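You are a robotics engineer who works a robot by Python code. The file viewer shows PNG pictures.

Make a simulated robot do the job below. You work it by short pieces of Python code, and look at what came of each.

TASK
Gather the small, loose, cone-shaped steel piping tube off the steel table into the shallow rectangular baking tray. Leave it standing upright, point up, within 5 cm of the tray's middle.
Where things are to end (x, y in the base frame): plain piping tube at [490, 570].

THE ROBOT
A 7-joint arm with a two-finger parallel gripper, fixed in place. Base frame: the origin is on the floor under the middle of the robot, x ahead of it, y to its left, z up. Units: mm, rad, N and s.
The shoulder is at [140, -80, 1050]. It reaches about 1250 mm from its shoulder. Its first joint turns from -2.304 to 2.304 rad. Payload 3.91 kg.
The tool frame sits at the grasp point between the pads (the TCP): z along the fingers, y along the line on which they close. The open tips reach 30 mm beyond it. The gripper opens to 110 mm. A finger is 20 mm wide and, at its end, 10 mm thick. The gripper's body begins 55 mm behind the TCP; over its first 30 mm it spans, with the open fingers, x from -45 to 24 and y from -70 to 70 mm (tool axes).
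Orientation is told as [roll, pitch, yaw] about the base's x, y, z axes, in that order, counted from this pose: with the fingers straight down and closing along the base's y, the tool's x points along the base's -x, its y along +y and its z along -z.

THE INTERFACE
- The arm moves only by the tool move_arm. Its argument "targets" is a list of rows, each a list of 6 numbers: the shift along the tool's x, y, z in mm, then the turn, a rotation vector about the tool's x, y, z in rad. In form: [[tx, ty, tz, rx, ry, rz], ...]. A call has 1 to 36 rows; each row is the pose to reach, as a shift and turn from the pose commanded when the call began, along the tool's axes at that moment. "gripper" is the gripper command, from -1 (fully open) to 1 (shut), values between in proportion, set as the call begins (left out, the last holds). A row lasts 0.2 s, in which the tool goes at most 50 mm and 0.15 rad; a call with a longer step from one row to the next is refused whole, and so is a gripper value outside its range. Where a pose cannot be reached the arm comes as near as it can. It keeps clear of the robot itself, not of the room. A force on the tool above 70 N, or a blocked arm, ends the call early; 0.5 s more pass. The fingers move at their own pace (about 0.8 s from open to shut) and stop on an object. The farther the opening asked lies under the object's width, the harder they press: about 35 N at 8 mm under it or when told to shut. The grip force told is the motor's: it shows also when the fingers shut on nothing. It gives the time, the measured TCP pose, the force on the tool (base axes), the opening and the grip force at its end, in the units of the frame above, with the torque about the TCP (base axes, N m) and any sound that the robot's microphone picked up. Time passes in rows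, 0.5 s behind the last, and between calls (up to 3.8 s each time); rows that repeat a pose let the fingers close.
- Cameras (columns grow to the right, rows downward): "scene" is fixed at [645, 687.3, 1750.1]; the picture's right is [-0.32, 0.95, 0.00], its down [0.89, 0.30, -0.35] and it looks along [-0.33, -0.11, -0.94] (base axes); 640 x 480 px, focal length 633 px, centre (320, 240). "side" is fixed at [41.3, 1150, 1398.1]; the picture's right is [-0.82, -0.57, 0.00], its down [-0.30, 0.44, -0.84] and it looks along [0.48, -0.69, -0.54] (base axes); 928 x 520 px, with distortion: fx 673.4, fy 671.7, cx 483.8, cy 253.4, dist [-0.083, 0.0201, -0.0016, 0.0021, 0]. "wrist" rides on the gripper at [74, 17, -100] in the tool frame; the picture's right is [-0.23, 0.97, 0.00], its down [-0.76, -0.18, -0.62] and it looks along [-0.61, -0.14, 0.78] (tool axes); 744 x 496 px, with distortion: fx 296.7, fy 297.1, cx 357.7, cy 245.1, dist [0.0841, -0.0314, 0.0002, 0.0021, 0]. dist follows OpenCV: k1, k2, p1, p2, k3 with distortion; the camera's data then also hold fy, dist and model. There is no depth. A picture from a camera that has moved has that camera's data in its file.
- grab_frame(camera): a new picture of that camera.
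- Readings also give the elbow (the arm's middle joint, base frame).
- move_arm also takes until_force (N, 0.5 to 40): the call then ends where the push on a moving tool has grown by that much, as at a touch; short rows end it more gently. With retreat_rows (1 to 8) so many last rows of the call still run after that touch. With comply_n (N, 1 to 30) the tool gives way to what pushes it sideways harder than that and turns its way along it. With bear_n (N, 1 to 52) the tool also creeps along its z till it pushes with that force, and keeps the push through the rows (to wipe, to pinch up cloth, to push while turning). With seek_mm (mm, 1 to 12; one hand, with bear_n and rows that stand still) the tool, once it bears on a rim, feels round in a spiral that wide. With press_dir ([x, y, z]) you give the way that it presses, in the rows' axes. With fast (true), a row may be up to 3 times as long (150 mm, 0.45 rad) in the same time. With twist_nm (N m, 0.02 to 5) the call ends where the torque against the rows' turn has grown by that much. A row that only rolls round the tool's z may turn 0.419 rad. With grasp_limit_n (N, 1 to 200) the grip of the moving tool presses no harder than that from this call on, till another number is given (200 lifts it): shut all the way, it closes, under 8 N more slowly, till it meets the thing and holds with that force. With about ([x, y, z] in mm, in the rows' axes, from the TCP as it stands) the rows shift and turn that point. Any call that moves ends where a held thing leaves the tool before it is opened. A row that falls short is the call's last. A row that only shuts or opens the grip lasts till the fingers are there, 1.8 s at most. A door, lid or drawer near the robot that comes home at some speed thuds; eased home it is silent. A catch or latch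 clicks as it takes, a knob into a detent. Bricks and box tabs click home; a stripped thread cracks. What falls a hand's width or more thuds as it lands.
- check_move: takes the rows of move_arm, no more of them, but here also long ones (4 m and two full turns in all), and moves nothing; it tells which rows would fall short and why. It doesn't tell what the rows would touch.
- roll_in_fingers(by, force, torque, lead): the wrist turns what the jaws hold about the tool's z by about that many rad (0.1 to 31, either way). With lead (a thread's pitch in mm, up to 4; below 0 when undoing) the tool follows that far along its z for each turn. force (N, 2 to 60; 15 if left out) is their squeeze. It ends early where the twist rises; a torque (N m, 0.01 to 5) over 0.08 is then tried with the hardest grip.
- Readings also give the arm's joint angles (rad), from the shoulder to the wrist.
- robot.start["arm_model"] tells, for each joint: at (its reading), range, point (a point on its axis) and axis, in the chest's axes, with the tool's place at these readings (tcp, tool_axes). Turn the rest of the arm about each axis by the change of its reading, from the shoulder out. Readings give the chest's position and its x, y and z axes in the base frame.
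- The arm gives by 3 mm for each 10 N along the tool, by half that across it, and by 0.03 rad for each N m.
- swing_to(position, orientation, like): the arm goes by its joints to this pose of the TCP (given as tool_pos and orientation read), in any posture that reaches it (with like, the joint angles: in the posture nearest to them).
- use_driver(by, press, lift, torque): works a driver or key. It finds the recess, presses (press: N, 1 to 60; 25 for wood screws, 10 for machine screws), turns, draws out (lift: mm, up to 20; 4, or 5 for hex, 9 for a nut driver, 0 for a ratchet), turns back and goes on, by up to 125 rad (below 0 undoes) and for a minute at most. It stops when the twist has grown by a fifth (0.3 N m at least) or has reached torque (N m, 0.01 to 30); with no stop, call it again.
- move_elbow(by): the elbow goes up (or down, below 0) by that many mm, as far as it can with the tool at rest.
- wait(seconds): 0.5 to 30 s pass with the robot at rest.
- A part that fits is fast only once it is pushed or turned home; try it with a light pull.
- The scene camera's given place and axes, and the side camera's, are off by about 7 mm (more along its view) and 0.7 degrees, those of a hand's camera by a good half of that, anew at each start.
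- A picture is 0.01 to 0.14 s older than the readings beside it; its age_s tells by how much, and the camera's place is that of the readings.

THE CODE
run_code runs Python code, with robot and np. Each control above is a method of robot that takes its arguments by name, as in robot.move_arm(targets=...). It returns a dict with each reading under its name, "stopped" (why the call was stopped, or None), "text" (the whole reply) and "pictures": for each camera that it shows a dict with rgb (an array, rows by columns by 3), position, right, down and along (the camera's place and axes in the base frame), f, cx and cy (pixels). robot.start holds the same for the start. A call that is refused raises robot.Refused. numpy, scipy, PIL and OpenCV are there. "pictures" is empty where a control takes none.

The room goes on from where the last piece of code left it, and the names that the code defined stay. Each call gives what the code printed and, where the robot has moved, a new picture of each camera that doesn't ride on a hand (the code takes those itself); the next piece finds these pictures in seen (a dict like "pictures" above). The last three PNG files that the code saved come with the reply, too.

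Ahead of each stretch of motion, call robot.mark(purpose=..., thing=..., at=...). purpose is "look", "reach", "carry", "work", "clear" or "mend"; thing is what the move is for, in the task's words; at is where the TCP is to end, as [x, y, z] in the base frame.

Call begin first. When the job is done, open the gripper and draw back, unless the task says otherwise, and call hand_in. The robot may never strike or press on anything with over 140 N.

Request:
begin()

```text
The code runs in /workdir/runs/start0.
time: 0.0
tool_pos: [176.1, 643.1, 1152.2]
orientation: [0.002, -0.001, -0.001]
ft_force: [-0.5, 0.5, 0.0]
moment: [0.03, 0.02, 0.03]
width: 110.1
grasp_force: 0.2
joint angles: [-1.475, 0.405, 0.061, 1.607, -0.026, 1.129, 1.541]
elbow: [162.5, 172.2, 1532.7]
chest position: [139.7, 0.0, 1050.4]
chest axes: [[1.0, 0.0004, 0.0], [-0.0004, 1.0, 0.0], [0.0, 0.0, 1.0]]
at 0 s; pictures: scene, side
```

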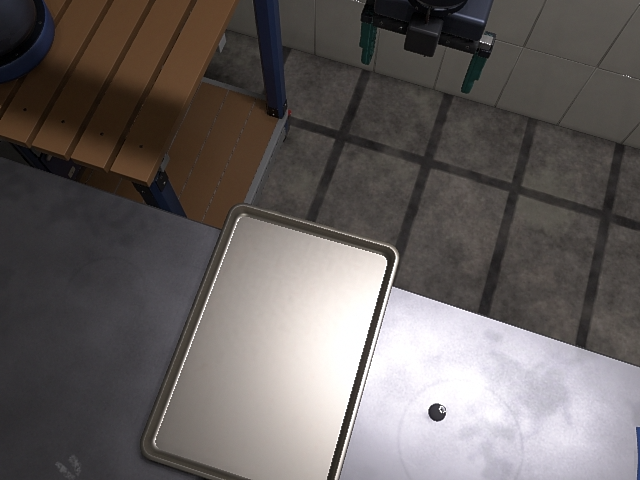

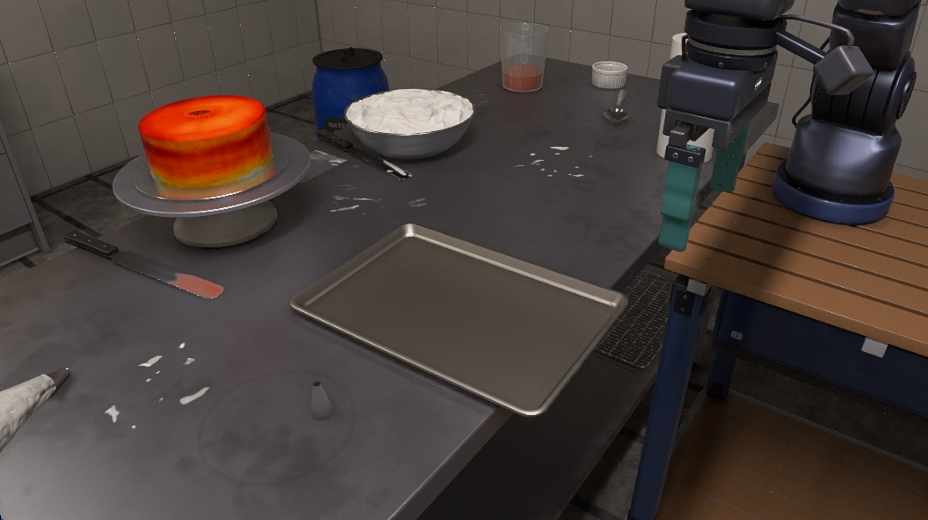

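```python
from PIL import Image
import cv2
print(robot.start.keys())
for k,v in robot.start.items():
    if k not in('pictures','text'): print(k,v)
P=robot.start['pictures']
for k,v in P.items():
    print(k,{a:b for a,b in v.items() if a!='rgb'})
w=robot.grab_frame(camera='wrist')
print(w.keys())
W=w['pictures']['wrist']
print({a:b for a,b in W.items() if a!='rgb'})
Image.fromarray(W['rgb']).save('w0.png')
Image.fromarray(P['scene']['rgb'][380:445,405:470]).resize((780,780),Image.BICUBIC).save('a.png')
Image.fromarray(P['side']['rgb'][365:435,285:355]).resize((840,840),Image.BICUBIC).save('b.png')
```

```text
dict_keys(['stopped', 'text', 'time', 'tool_pos', 'orientation', 'ft_force', 'moment', 'width', 'grasp_force', 'joint angles', 'elbow', 'chest position', 'chest axes', 'pictures', 'arm_model'])
stopped None
time 0.0
tool_pos [176.1, 643.1, 1152.2]
orientation [0.002, -0.001, -0.001]
ft_force [-0.5, 0.5, 0.0]
moment [0.03, 0.02, 0.03]
width 110.1
grasp_force 0.2
joint angles [-1.475, 0.405, 0.061, 1.607, -0.026, 1.129, 1.541]
elbow [162.5, 172.2, 1532.7]
chest position [139.7, 0.0, 1050.4]
chest axes [[1.0, 0.0004, 0.0], [-0.0004, 1.0, 0.0], [0.0, 0.0, 1.0]]
arm_model {'at': [-1.47445, 0.40509, 0.06039, 1.6078, -0.02635, 1.12958, 1.54078], 'range': [[-2.25147, 2.25147], [-1.46608, 2.05949], [-2.56563, 2.56563], [0.03491, 2.56563], [-2.86234, 2.86234], [-2.00713, 2.00713], [-3.00197, 3.00197]], 'point': [[0.0, -80.0, -169.8], [0.0, -80.0, 0.2], [6.1, -16.4, 149.3], [21.7, 173.0, 479.7], [27.7, 336.4, 451.8], [36.8, 643.2, 306.8], [36.8, 643.2, 236.8]], 'axis': [[0.0, 0.0, -1.0], [-0.9954, 0.0962, 0.0], [0.0379, 0.3922, 0.9191], [-0.9989, 0.0408, 0.0238], [0.0267, 0.9039, -0.427], [-0.9996, 0.0296, 0.0], [0.0, 0.0001, -1.0]], 'slides': [False, False, False, False, False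, False, False], 'tcp': [36.8, 643.2, 101.8], 'tool_axes': [[-1.0, -0.0004, 0.0], [-0.0004, 1.0, 0.0001], [0.0, 0.0001, -1.0]]}
scene {'position': array([ 645. ,  687.3, 1750.1]), 'right': array([-0.3188,  0.9478,  0.    ]), 'down': array([ 0.8883,  0.2988, -0.3489]), 'along': array([-0.3307, -0.1112, -0.9372]), 'f': 632.9, 'cx': 320.0, 'cy': 240.0, 'age_s': 0.019}
wrist {'position': array([ 102.5,  660.8, 1250.9]), 'right': array([2.276e-01, 9.737e-01, 4.000e-04]), 'down': array([ 0.7623, -0.1784,  0.6221]), 'along': array([ 0.6058, -0.1413, -0.783 ]), 'f': 296.7, 'cx': 357.7, 'cy': 245.1, 'fy': 297.1, 'dist': array([ 0.0841, -0.0314,  0.0002,  0.0021,  0.    ]), 'model': 'radial', 'age_s': 0.029}
side {'position': array([  41.3, 1150. , 1398.1]), 'right': array([-0.8227, -0.5684,  0.    ]), 'down': array([-0.3042,  0.4403, -0.8447]), 'along': array([ 0.4802, -0.695 , -0.5352]), 'f': 673.4, 'cx': 483.8, 'cy': 253.4, 'fy': 671.7, 'dist': array([-0.083 ,  0.0201, -0.0016,  0.0021,  0.    ]), 'model': 'radial', 'age_s': 0.025}
dict_keys(['stopped', 'text', 'taken', 'pictures'])
{'position': array([ 102.5,  660.8, 1250.9]), 'right': array([2.276e-01, 9.737e-01, 4.000e-04]), 'down': array([ 0.7623, -0.1784,  0.6221]), 'along': array([ 0.6058, -0.1413, -0.783 ]), 'f': 296.7, 'cx': 357.7, 'cy': 245.1, 'fy': 297.1, 'dist': array([ 0.0841, -0.0314,  0.0002,  0.0021,  0.    ]), 'model': 'radial', 'age_s': 0.029}
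at 0 s; pictures: w0.png, a.png, b.png
```

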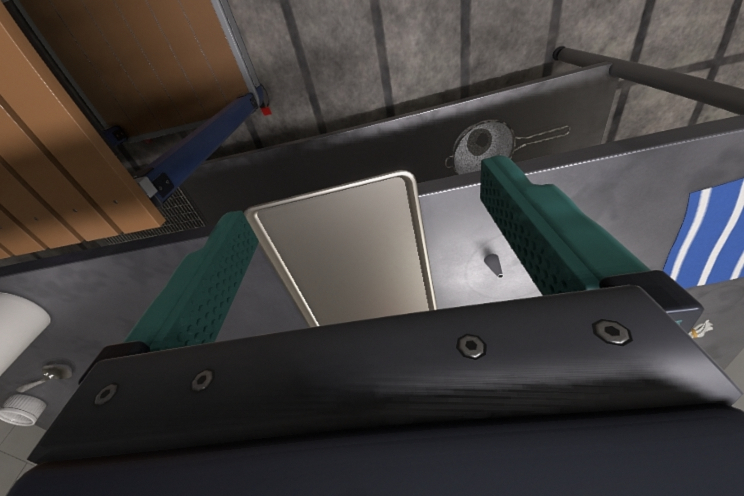

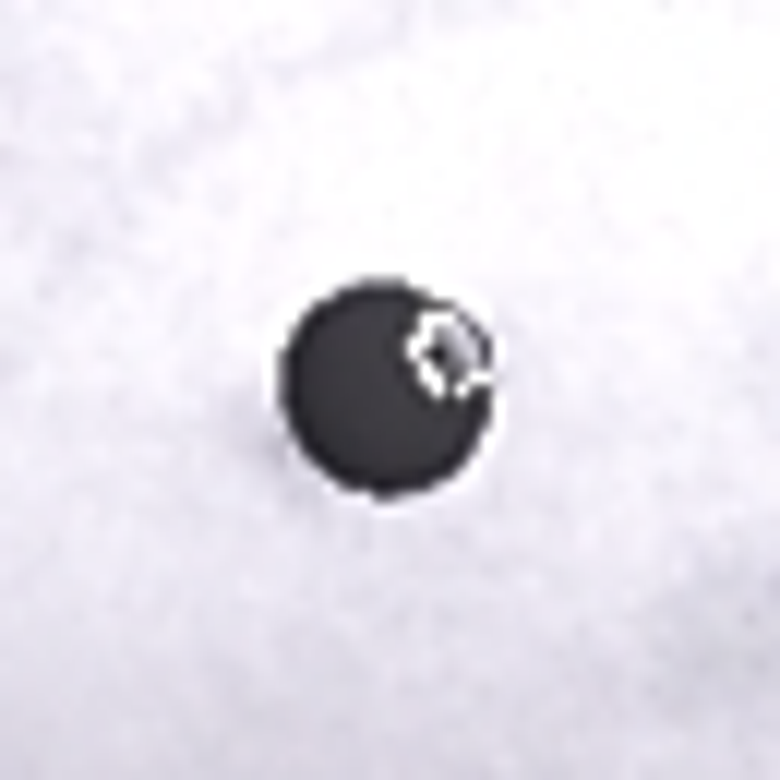

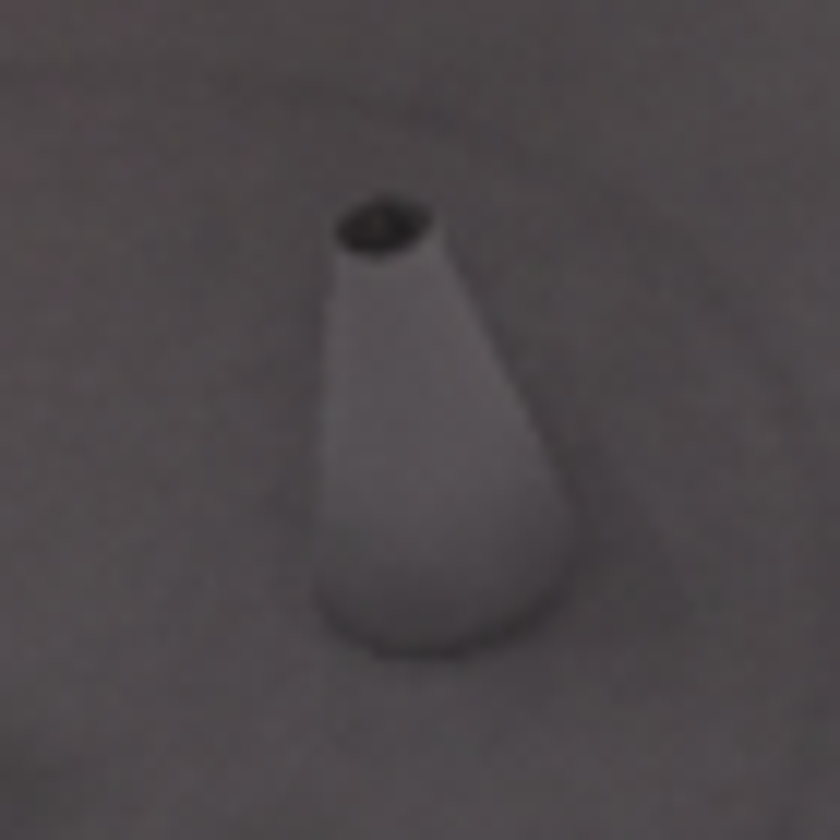

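```python
def ray(c,u,v):
    K=np.array([[c['f'],0,c['cx']],[0,c.get('fy',c['f']),c['cy']],[0,0,1.]])
    d=np.array(c.get('dist',np.zeros(5)),float)
    p=cv2.undistortPointsIter(np.array([[[u,v]]],float),K,d,None,None,(3,100,1e-9))[0,0]
    r=p[0]*np.array(c['right'])+p[1]*np.array(c['down'])+np.array(c['along'])
    return np.array(c['position'],float),r/np.linalg.norm(r)
def proj(c,X):
    X=np.atleast_2d(np.array(X,float))-c['position']
    Q=np.stack([X@c['right'],X@c['down'],X@c['along']],1)
    K=np.array([[c['f'],0,c['cx']],[0,c.get('fy',c['f']),c['cy']],[0,0,1.]])
    d=np.array(c.get('dist',np.zeros(5)),float)
    return cv2.projectPoints(Q,np.zeros(3),np.zeros(3),K,d)[0][:,0]
def tri(obs):
    A=np.zeros((3,3));b=np.zeros(3);R=[]
    for c,u,v in obs:
        o,r=ray(c,u,v);M=np.eye(3)-np.outer(r,r);A+=M;b+=M@o;R.append((o,M))
    X=np.linalg.solve(A,b)
    return X.round(1),[round(float(np.linalg.norm(M@(X-o))),1) for o,M in R]
def onz(c,u,v,z):
    o,r=ray(c,u,v);return (o+r*(z-o[2])/r[2]).round(1)
S=P['scene'];D=P['side']
def crop(c,x0,y0,x1,y1,s,name,gain=1):
    im=np.clip(c['rgb'][y0:y1,x0:x1].astype(float)*gain,0,255).astype(np.uint8)
    Image.fromarray(im).resize(((x1-x0)*s,(y1-y0)*s),Image.BICUBIC).save(name)
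crop(W,470,235,520,290,14,'a.png')
crop(W,230,155,450,335,4,'b.png')
crop(D,280,210,640,425,3,'c.png',1.5)
print('tip',tri([(S,405+447/12-.5,380+353/12-.5),(D,285+383/12-.5,365+227/12-.5)]))
print('base',tri([(S,405+385/12-.5,380+388/12-.5),(D,285+446/12-.5,365+565/12-.5)]))
```

```text
tip (array([510.1, 809.7, 879.2]), [6.4, 6.4])
base (array([509.7, 810.3, 835.8]), [6.4, 6.4])
at 0 s; pictures: a.png, b.png, c.png
```

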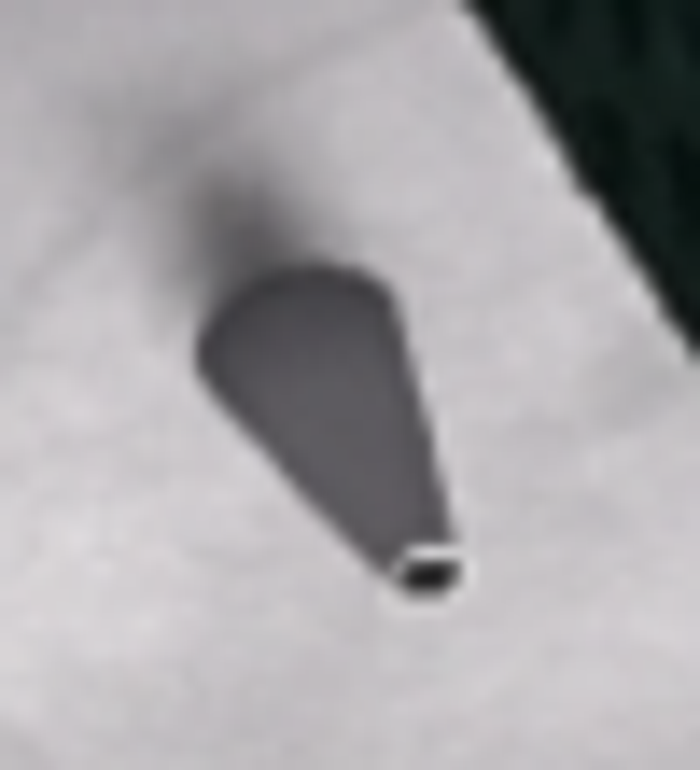

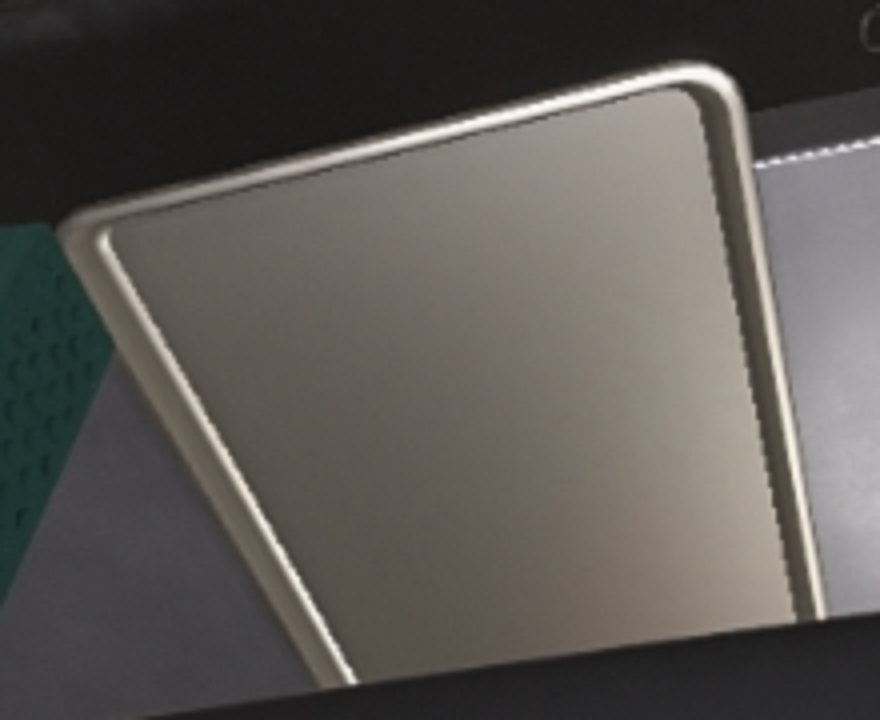

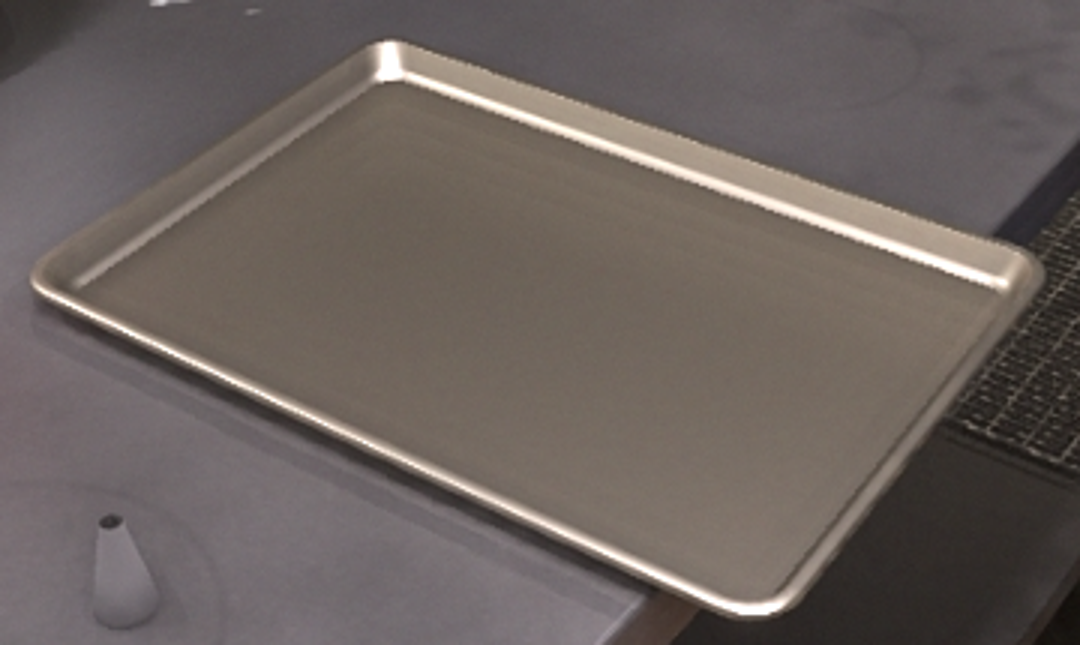

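```python
tipS=(S,405+447/12-.5,380+353/12-.5);tipD=(D,285+383/12-.5,365+227/12-.5);tipW=(W,470+428/14-.5,235+572/14-.5)
bS=(S,405+385/12-.5,380+388/12-.5);bD=(D,285+446/12-.5,365+565/12-.5);bW=(W,470+297/14-.5,235+337/14-.5)
for n,o in (('tip',(tipS,tipD,tipW)),('base',(bS,bD,bW))):
    print(n,'all',tri(o),'SW',tri([o[0],o[2]]),'DW',tri([o[1],o[2]]))
# tray corners (outer rim)
cs={'nearL':[(S,397,250),(D,280+775/3,210+612/3),(W,230+730/4,155+72/4)],
    'nearR':[(S,236,206),(D,280+1040/3,210+255/3),(W,230+62/4,155+222/4)],
    'farR':[(S,143,455),(D,280+388/3,210+40/3)]}
for k,o in cs.items(): print(k,tri(o))
for z in (850,860):
    print(z,[onz(D,280+u/3,210+v/3,z) for u,v in((775,612),(1040,255),(388,40),(33,283))])
    print(z,[onz(S,u,v,z) for u,v in((397,250),(236,206),(143,455))])
print(np.linalg.norm(np.array([510,810,836])-S['position'])*217/12/633)
```

```text
tip all (array([509. , 811.6, 880.3]), [6.0, 7.2, 2.9]) SW (array([513.4, 815.8, 875.5]), [0.5, 0.5]) DW (array([498.2, 810.8, 888.7]), [0.5, 0.5])
base all (array([508.9, 811.7, 836.8]), [6.0, 7.1, 2.4]) SW (array([513.1, 815.9, 831.9]), [0.0, 0.0]) DW (array([498.7, 810.8, 845.4]), [0.8, 0.8])
nearL (array([298.7, 691.6, 854.8]), [9.1, 11.1, 3.1])
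nearR (array([307.9, 433.4, 853.3]), [10.2, 9.6, 3.7])
farR (array([688.7, 445.2, 852.4]), [11.2, 11.2])
850 [array([293.8, 678.4, 850. ]), array([308.2, 414.7, 850. ]), array([686. , 431.7, 850. ]), array([675.9, 696. , 850. ])]
850 [array([305.6, 695.7, 850. ]), array([315.6, 439.3, 850. ]), array([696.3, 453. , 850. ])]
860 [array([289.2, 687. , 860. ]), array([303.4, 428.1, 860. ]), array([674.2, 444.8, 860. ]), array([664.4, 704.2, 860. ])]
860 [array([309.4, 695.6, 860. ]), array([319.3, 442.1, 860. ]), array([695.8, 455.6, 860. ])]
26.628668723348863
at 0 s; pictures: none, as the robot has not moved
```

```python
from scipy.spatial.transform import Rotation as Rot
R0=np.diag([-1.,1,-1])
def Rof(o): return Rot.from_euler('xyz',o).as_matrix()@R0
cmd={'p':np.array(robot.start['tool_pos'],float),'R':R0.copy()}
def path(pts,vmax=42,n=None):
    # smooth (ease in/out) rows along a polyline/dense curve of base-frame points
    pts=np.array([cmd['p']]+[np.array(p,float) for p in pts])
    s=np.r_[0,np.cumsum(np.linalg.norm(np.diff(pts,axis=0),axis=1))]
    if n is None: n=max(2,int(np.ceil(s[-1]*1.5/vmax)))
    t=np.arange(1,n+1)/n; u=(3*t**2-2*t**3)*s[-1]
    Q=np.stack([np.interp(u,s,pts[:,i]) for i in range(3)],1)
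    return Q
def rows(Q): return [list(cmd['R'].T@(q-cmd['p']))+[0,0,0] for q in Q]
def go(Q,**kw):
    r=robot.move_arm(targets=[[float(x) for x in row] for row in rows(Q)],**kw)
    cmd['p']=np.array(Q[-1],float) if not r['stopped'] else np.array(r['tool_pos'],float)
    print(r['text'])
    return r
def bez(*c,n=60):
    c=np.array(c,float);out=[]
    for t in np.linspace(0,1,n+1)[1:]:
        q=c.copy()
        while len(q)>1:q=(1-t)*q[:-1]+t*q[1:]
        out.append(q[0])
    return out
H=np.array([511,813,940.])
Q=path(bez(cmd['p'],[480,797,1030],H))
print(len(Q));print(robot.check_move(targets=[[float(x) for x in r] for r in rows(Q)])['text'])
robot.mark(purpose='reach',thing='plain piping tube',at=[511,813,940])
r=go(Q,gripper=0.0)
W1=robot.grab_frame(camera='wrist')['pictures']['wrist']
Image.fromarray(W1['rgb']).save('w1.png')
print({a:b for a,b in W1.items() if a!='rgb'})
```

```text
16
every row is in reach
time: 3.6
tool_pos: [512.2, 813.6, 938.9]
orientation: [0.002, -0.001, 0.001]
ft_force: [0.0, -0.1, -0.7]
moment: [0.0, 0.03, 0.02]
width: 55.2
grasp_force: 0.1
joint angles: [-1.166, 1.035, 0.026, 0.916, -0.024, 1.192, 1.187]
elbow: [330.6, 368.0, 1288.2]
joints allow a turn about the tool's z of: [2.094, -4.538]
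chest position: [139.8, 0.0, 1050.4]
chest axes: [[1.0, 0.0004, -0.0001], [-0.0004, 1.0, -0.0001], [0.0001, 0.0001, 1.0]]
{'position': array([ 438.6,  830.6, 1038.9]), 'right': array([2.260e-01, 9.741e-01, 3.000e-04]), 'down': array([ 0.7623, -0.177 ,  0.6225]), 'along': array([ 0.6065, -0.1405, -0.7826]), 'f': 296.7, 'cx': 357.7, 'cy': 245.1, 'fy': 297.1, 'dist': array([ 0.0841, -0.0314,  0.0002,  0.0021,  0.    ]), 'model': 'radial', 'age_s': 0.029}
at 4 s; pictures: scene, side, w1.png
```

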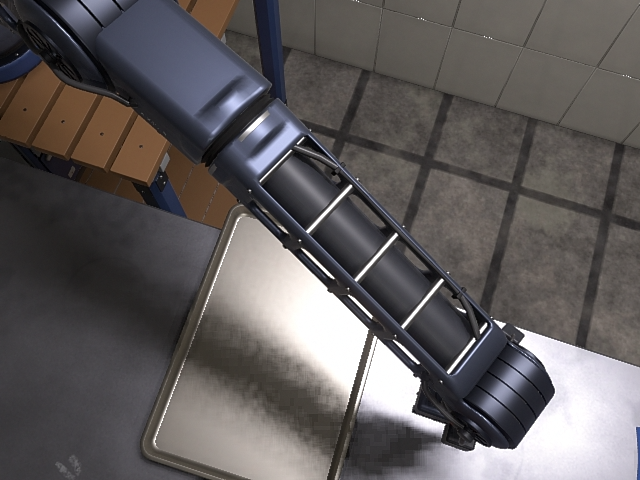

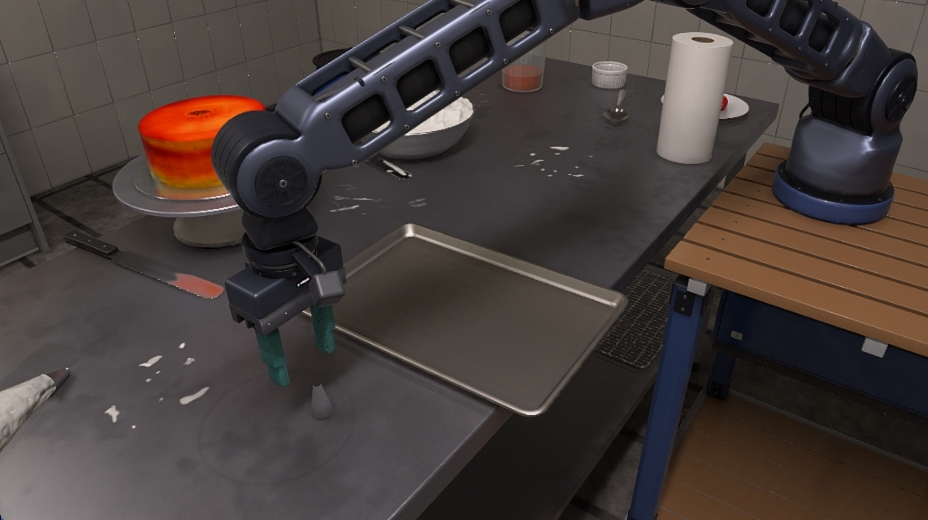

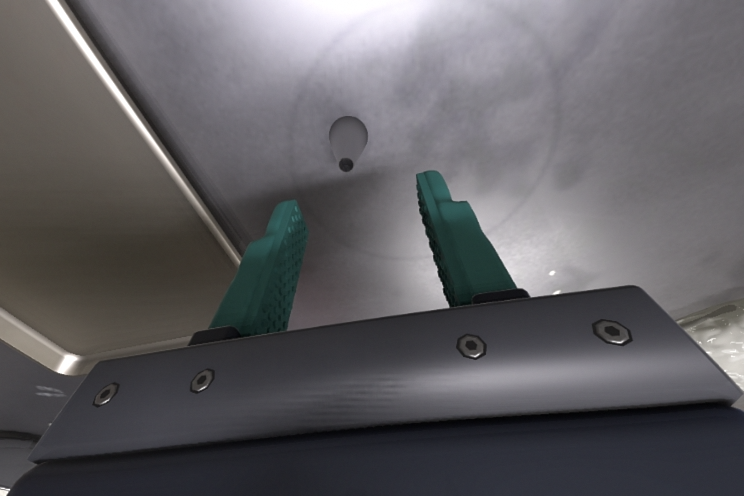

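```python
D1=seen['side']
crop(W1,320,105,380,185,12,'a.png',1.3)
crop(W1,260,150,490,290,5,'b.png',1.5)
crop(D1,250,300,360,430,8,'c.png',2)
tcp=np.array(r['tool_pos']);Rm=Rof(r['orientation'])
for sy in(-1,1):
    pts=[tcp+Rm@np.array([x,sy*y,30]) for x,y in((10,27.6),(10,37.6),(-10,27.6),(-10,37.6))]
    print(sy,proj(W1,pts).round(1).tolist(),proj(D1,pts).round(1).tolist())
```

```text
-1 [[298.7, 195.1], [279.6, 199.1], [311.8, 227.7], [294.1, 231.1]] [[327.5, 355.4], [333.9, 350.6], [314.8, 348.6], [321.3, 343.9]]
1 [[411.0, 171.1], [433.0, 166.2], [415.5, 207.4], [435.8, 203.4]] [[289.7, 383.6], [282.5, 389.0], [277.0, 376.1], [269.7, 381.3]]
at 4 s; pictures: a.png, b.png, c.png
```

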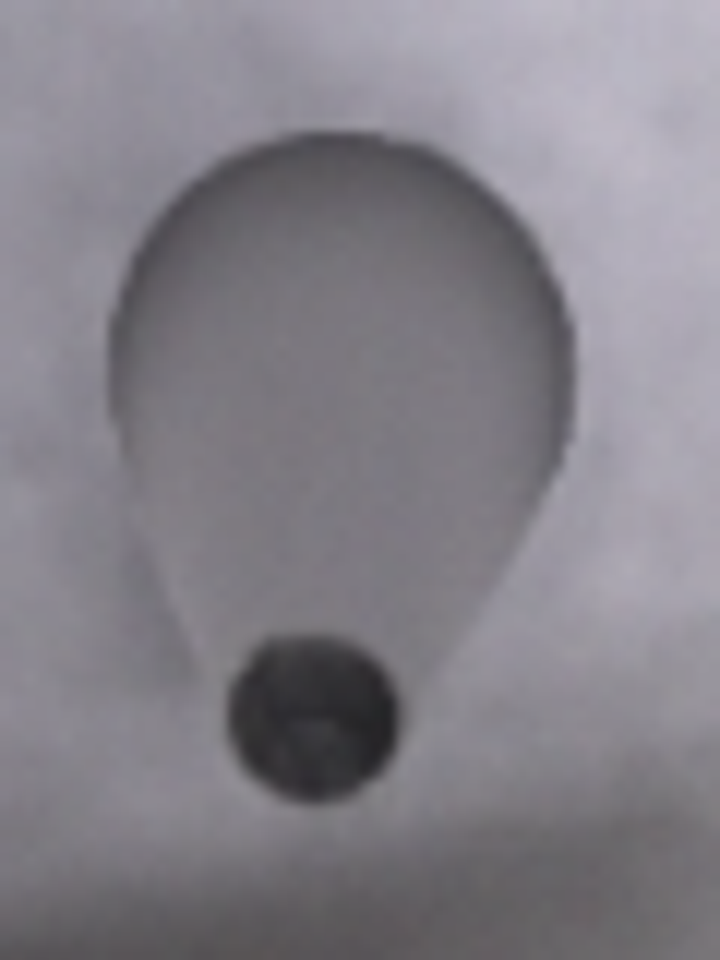

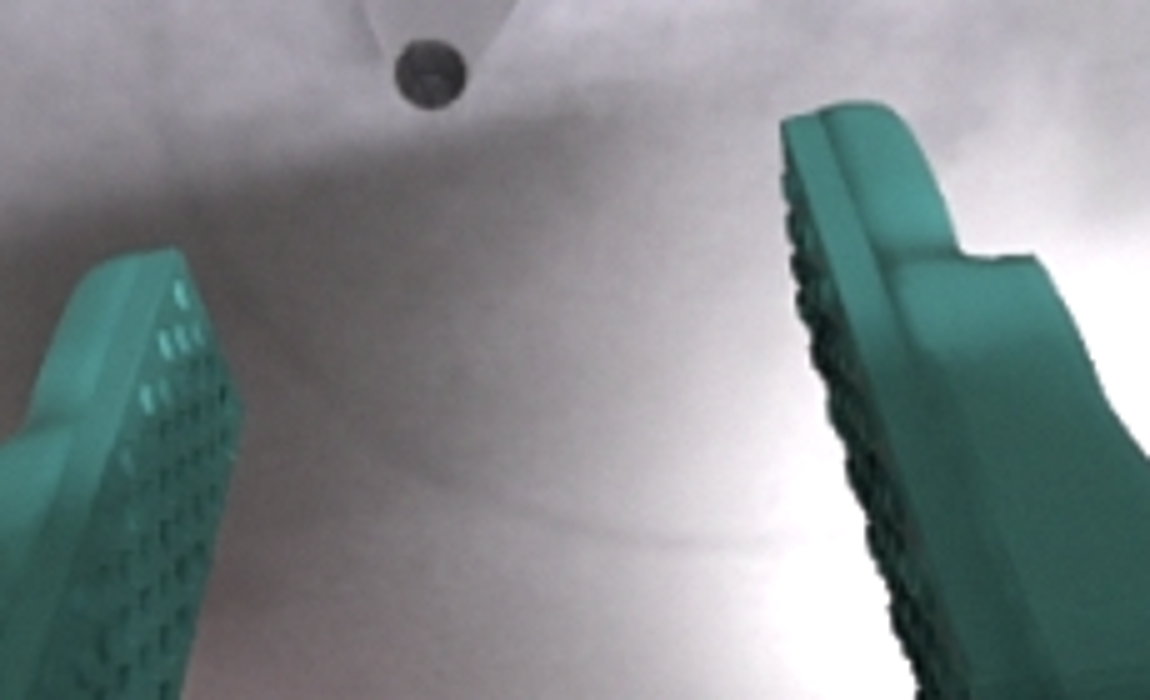

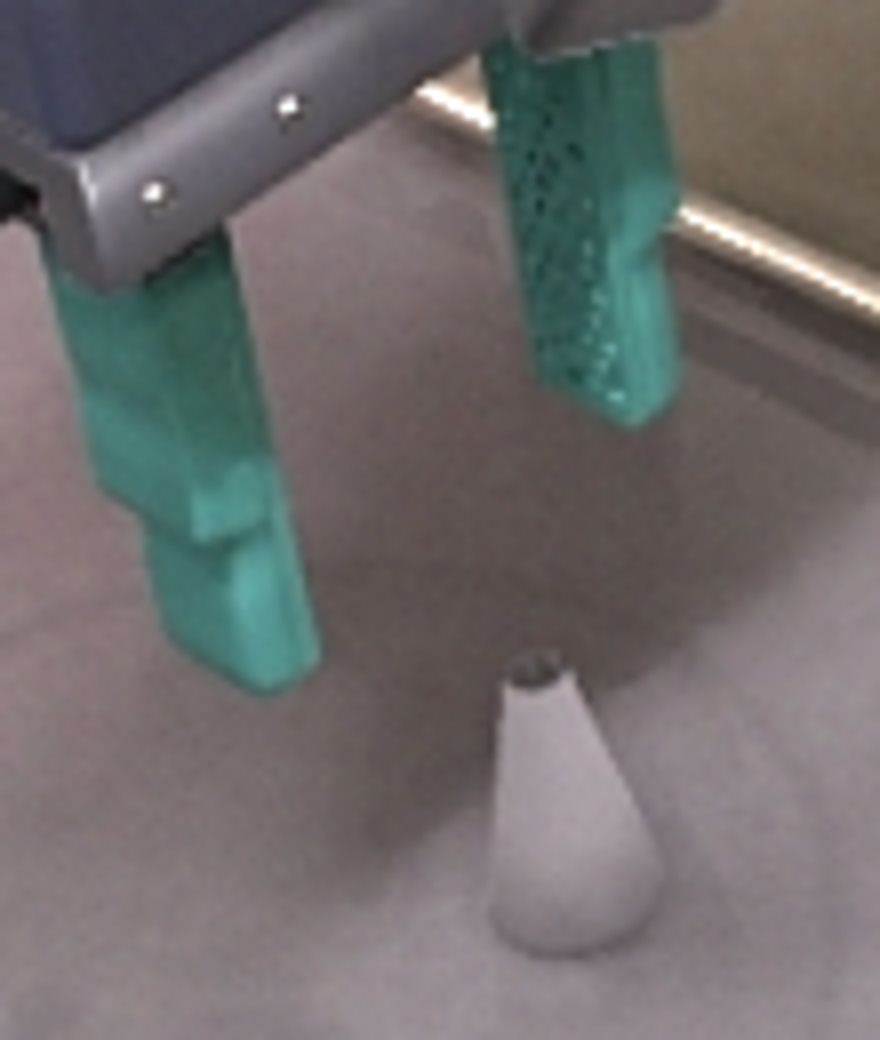

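```python
from scipy.optimize import least_squares
tipW1=(W1,320+314/12-.5,105+718/12-.5);bW1=(W1,320+342/12-.5,105+372/12-.5)
print('tip W,W1',tri([tipW,tipW1]),'D,W1',tri([tipD,tipW1]),'S,W1',tri([tipS,tipW1]))
print('base W,W1',tri([bW,bW1]),'D,W1',tri([bD,bW1]),'S,W1',tri([bS,bW1]))
def pert(c,d):
    Rr=Rot.from_rotvec(d[3:]).as_matrix();c2=dict(c);c2['position']=c['position']+d[:3]
    for k in('right','down','along'):c2[k]=Rr@c[k]
    return c2
fm=tcp+Rm@np.array([10,0,30]);
def res(x):
    s,d,w=x[:6],x[6:12],x[12:18];X=x[18:21];h=x[21];g=x[22];e=x[23]
    cS,cD,cW,cW1=pert(S,s),pert(D,d),pert(W,w),pert(W1,w)
    o=[]
    for c,t,b in((cS,tipS,bS),(cD,tipD,bD),(cW,tipW,bW),(cW1,tipW1,bW1)):
        o+=list((proj(c,X+[0,0,h])[0]-t[1:])/.4)+list((proj(c,X)[0]-b[1:])/.8)
    fl=tcp+Rm@np.array([10,-27.6-g,30+e]);fr=tcp+Rm@np.array([10,27.6+g,30+e])
    o+=list((proj(cW1,fl)[0]-[294.9,199.3])/1.2)+list((proj(cW1,fr)[0]-[416.1,173.7])/1.2)
    o+=list((proj(cD,fl)[0]-[328,353.3])/1.2)+list((proj(cD,fr)[0]-[289.5,382.6])/1.2)
    for i,k in enumerate(cs):
        Y=x[24+3*i:27+3*i]
        for c,(c0,u,v) in zip((cS,cD,cW),cs[k]):o+=list((proj(c,Y)[0]-[u,v])/2.5)
    o+=list(s[:3]/5)+list(s[3:]/.008)+list(d[:3]/5)+list(d[3:]/.008)+list(w[:3]/2.5)+list(w[3:]/.005)+[g/2,e/1]
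    return np.array(o)
x0=np.r_[np.zeros(18),511,813,835,44,0,0,299,692,855,308,433,853,689,445,852]
f=least_squares(res,x0,x_scale='jac')
C=np.linalg.inv(f.jac.T@f.jac)
print(f.cost,f.x.round(3));print(np.sqrt(np.diag(C))[18:24].round(2))
```

```text
tip W,W1 (array([499.8, 810.4, 888.7]), [0.8, 0.8]) D,W1 (array([501.5, 808.8, 884.8]), [0.6, 0.6]) S,W1 (array([510.4, 811.6, 870.2]), [5.0, 5.0])
base W,W1 (array([499.6, 810.4, 846. ]), [0.4, 0.4]) D,W1 (array([500.8, 809.3, 842. ]), [0.4, 0.4]) S,W1 (array([509.5, 812.3, 823.9]), [5.3, 5.3])
7.176973239686015 [-4.75600e+00 -1.62100e+00  2.12200e+00 -5.00000e-03  1.10000e-02
 -5.00000e-03  1.49000e+00 -1.97300e+00 -2.17500e+00  2.00000e-03
 -0.00000e+00  1.00000e-03 -6.20000e-02  4.59000e-01 -3.02400e+00
 -3.00000e-03 -0.00000e+00 -3.00000e-03  5.00902e+02  8.09337e+02
  8.40541e+02  4.36670e+01  1.43400e+00 -4.86000e-01  2.91541e+02
  6.91045e+02  8.61656e+02  3.01186e+02  4.36581e+02  8.61041e+02
  6.79538e+02  4.45462e+02  8.54850e+02]
[0.95 0.57 2.38 1.   0.5  0.96]
at 4 s; pictures: none, as the robot has not moved
```

```python
G=np.array([500.3,809.0,877.5])
robot.mark(purpose='reach',thing='plain piping tube',at=[501,809,877])
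Q=path(bez(cmd['p'],[500.3,809,925],G),n=6)
r=go(Q)
W2=robot.grab_frame(camera='wrist')['pictures']['wrist']
D2=robot.grab_frame(camera='side')['pictures']['side']
crop(W2,260,140,490,310,5,'b.png',1.5)
crop(D2,260,330,370,450,8,'c.png',2)
```

```text
time: 5.2
tool_pos: [499.8, 808.2, 875.8]
orientation: [0.002, -0.001, 0.001]
ft_force: [0.4, 0.7, -1.0]
moment: [-0.04, 0.03, -0.01]
width: 55.2
grasp_force: 0.0
joint angles: [-1.175, 1.07, 0.024, 0.976, -0.024, 1.096, 1.197]
elbow: [330.3, 379.1, 1272.0]
joints allow a turn about the tool's z of: [2.094, -4.538]
chest position: [139.8, 0.0, 1050.4]
chest axes: [[1.0, 0.0004, -0.0001], [-0.0004, 1.0, -0.0001], [0.0001, 0.0001, 1.0]]
at 5 s; pictures: scene, side, b.png, c.png
```

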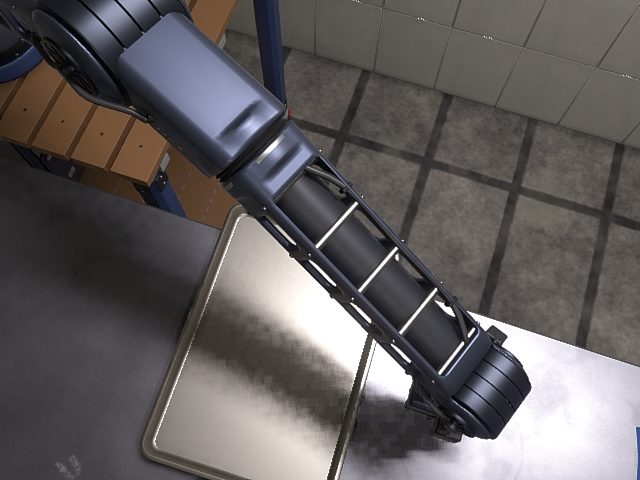

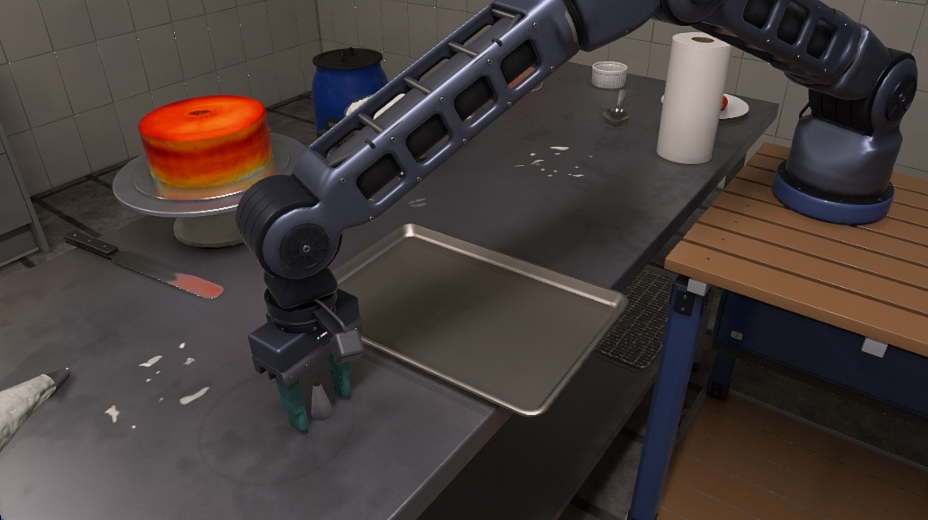

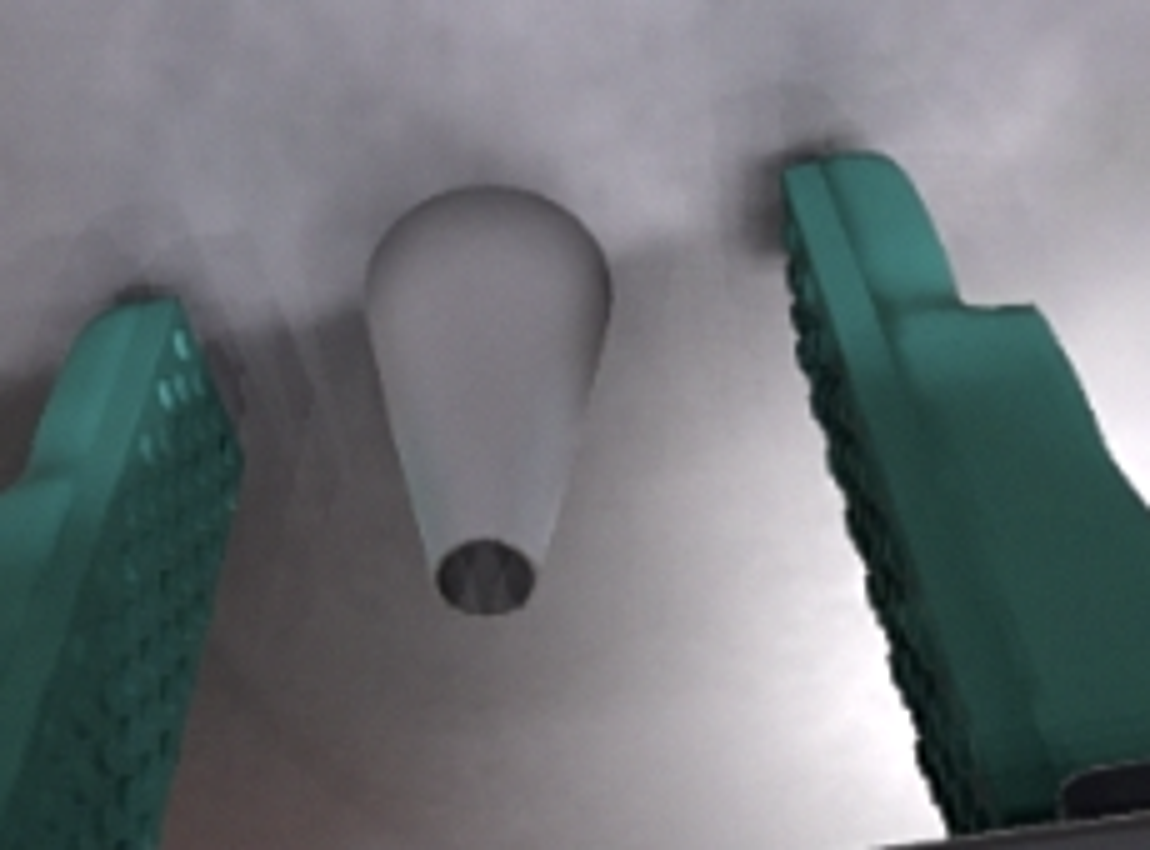

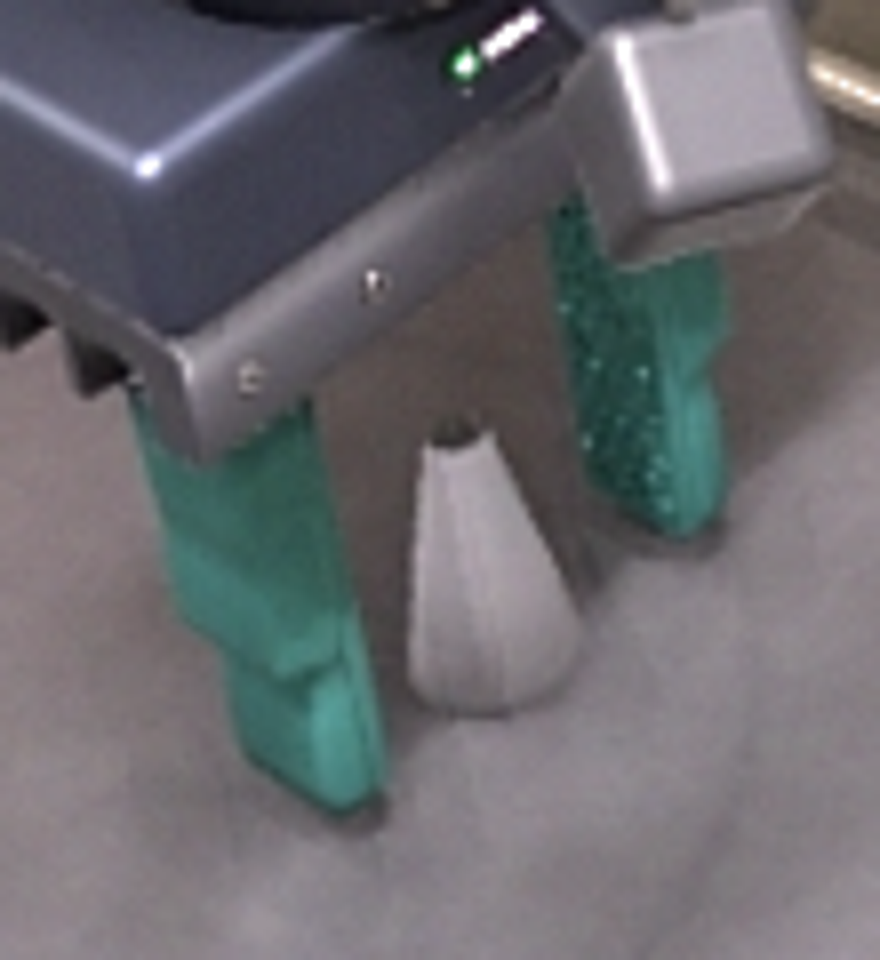

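```python
r=go([cmd['p'].copy()],gripper=1.0,grasp_limit_n=10)
W3=robot.grab_frame(camera='wrist')['pictures']['wrist']
D3=robot.grab_frame(camera='side')['pictures']['side']
crop(W3,260,140,490,310,5,'b.png',1.5)
crop(D3,260,330,370,450,8,'c.png',2)
```

```text
time: 8.1
tool_pos: [499.5, 807.8, 876.3]
orientation: [0.002, -0.001, 0.001]
ft_force: [-0.3, -0.3, 0.7]
mean force: [-0.02, 0.1, -0.05]
moment: [0.02, -0.01, 0.01]
width: 21.5
grasp_force: 7.3
joint angles: [-1.175, 1.068, 0.024, 0.979, -0.024, 1.094, 1.197]
elbow: [330.3, 379.1, 1272.0]
joints allow a turn about the tool's z of: [2.094, -4.538]
chest position: [139.7, 0.0, 1050.4]
chest axes: [[1.0, 0.0004, 0.0], [-0.0004, 1.0, 0.0], [0.0, 0.0, 1.0]]
at 8 s; pictures: scene, side, b.png, c.png
```

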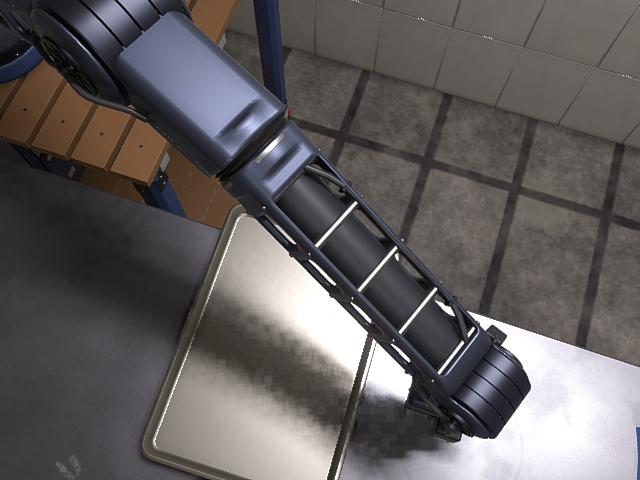

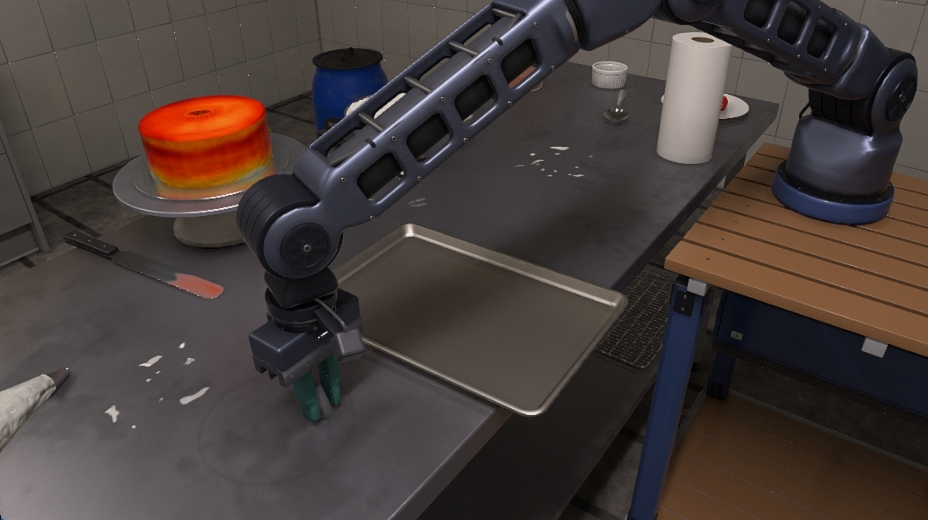

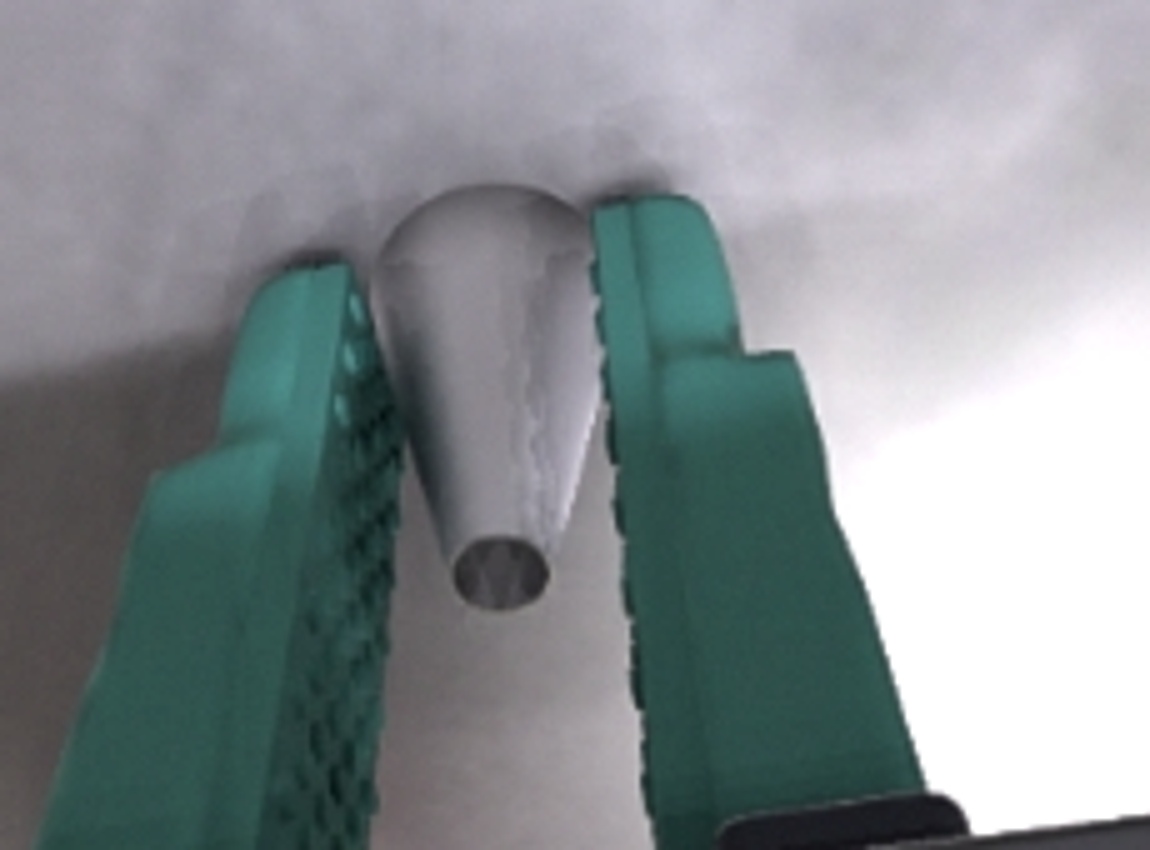

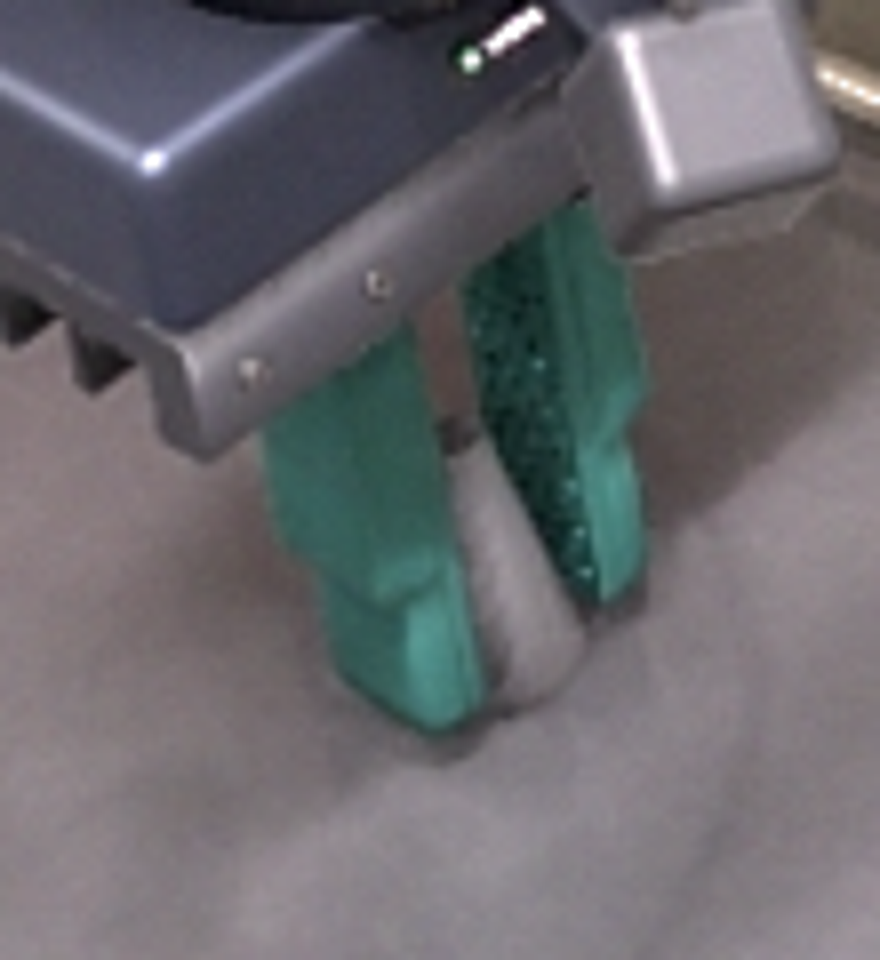

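```python
robot.mark(purpose='carry',thing='plain piping tube',at=[490,570,878])
Q=path(bez(cmd['p'],[500.3,809,965],[490.5,571,965],[490.5,571,891]),n=14)
print(Q.round(0))
r=go(Q)
W4=robot.grab_frame(camera='wrist')['pictures']['wrist']
D4=robot.grab_frame(camera='side')['pictures']['side']
crop(W4,260,140,490,310,5,'b.png',1.5)
crop(D4,400,220,530,350,7,'c.png',2)
```

```text
[[500. 809. 882.]
 [500. 806. 893.]
 [500. 797. 909.]
 [499. 778. 923.]
 [498. 753. 934.]
 [497. 725. 941.]
 [496. 694. 945.]
 [494. 663. 944.]
 [493. 633. 940.]
 [492. 607. 932.]
 [491. 587. 920.]
 [491. 575. 907.]
 [491. 571. 895.]
 [490. 571. 891.]]
time: 11.3
tool_pos: [492.2, 571.1, 891.2]
orientation: [0.002, -0.001, 0.001]
ft_force: [1.0, -0.1, 0.0]
moment: [-0.02, 0.03, 0.03]
width: 21.5
grasp_force: 7.7
joint angles: [-1.059, 0.686, 0.023, 1.733, -0.021, 0.723, 1.091]
elbow: [321.1, 249.1, 1440.1]
joints allow a turn about the tool's z of: [2.793, -4.887]
chest position: [139.8, 0.0, 1050.4]
chest axes: [[1.0, 0.0004, -0.0001], [-0.0004, 1.0, 0.0], [0.0001, 0.0, 1.0]]
at 11 s; pictures: scene, side, b.png, c.png
```

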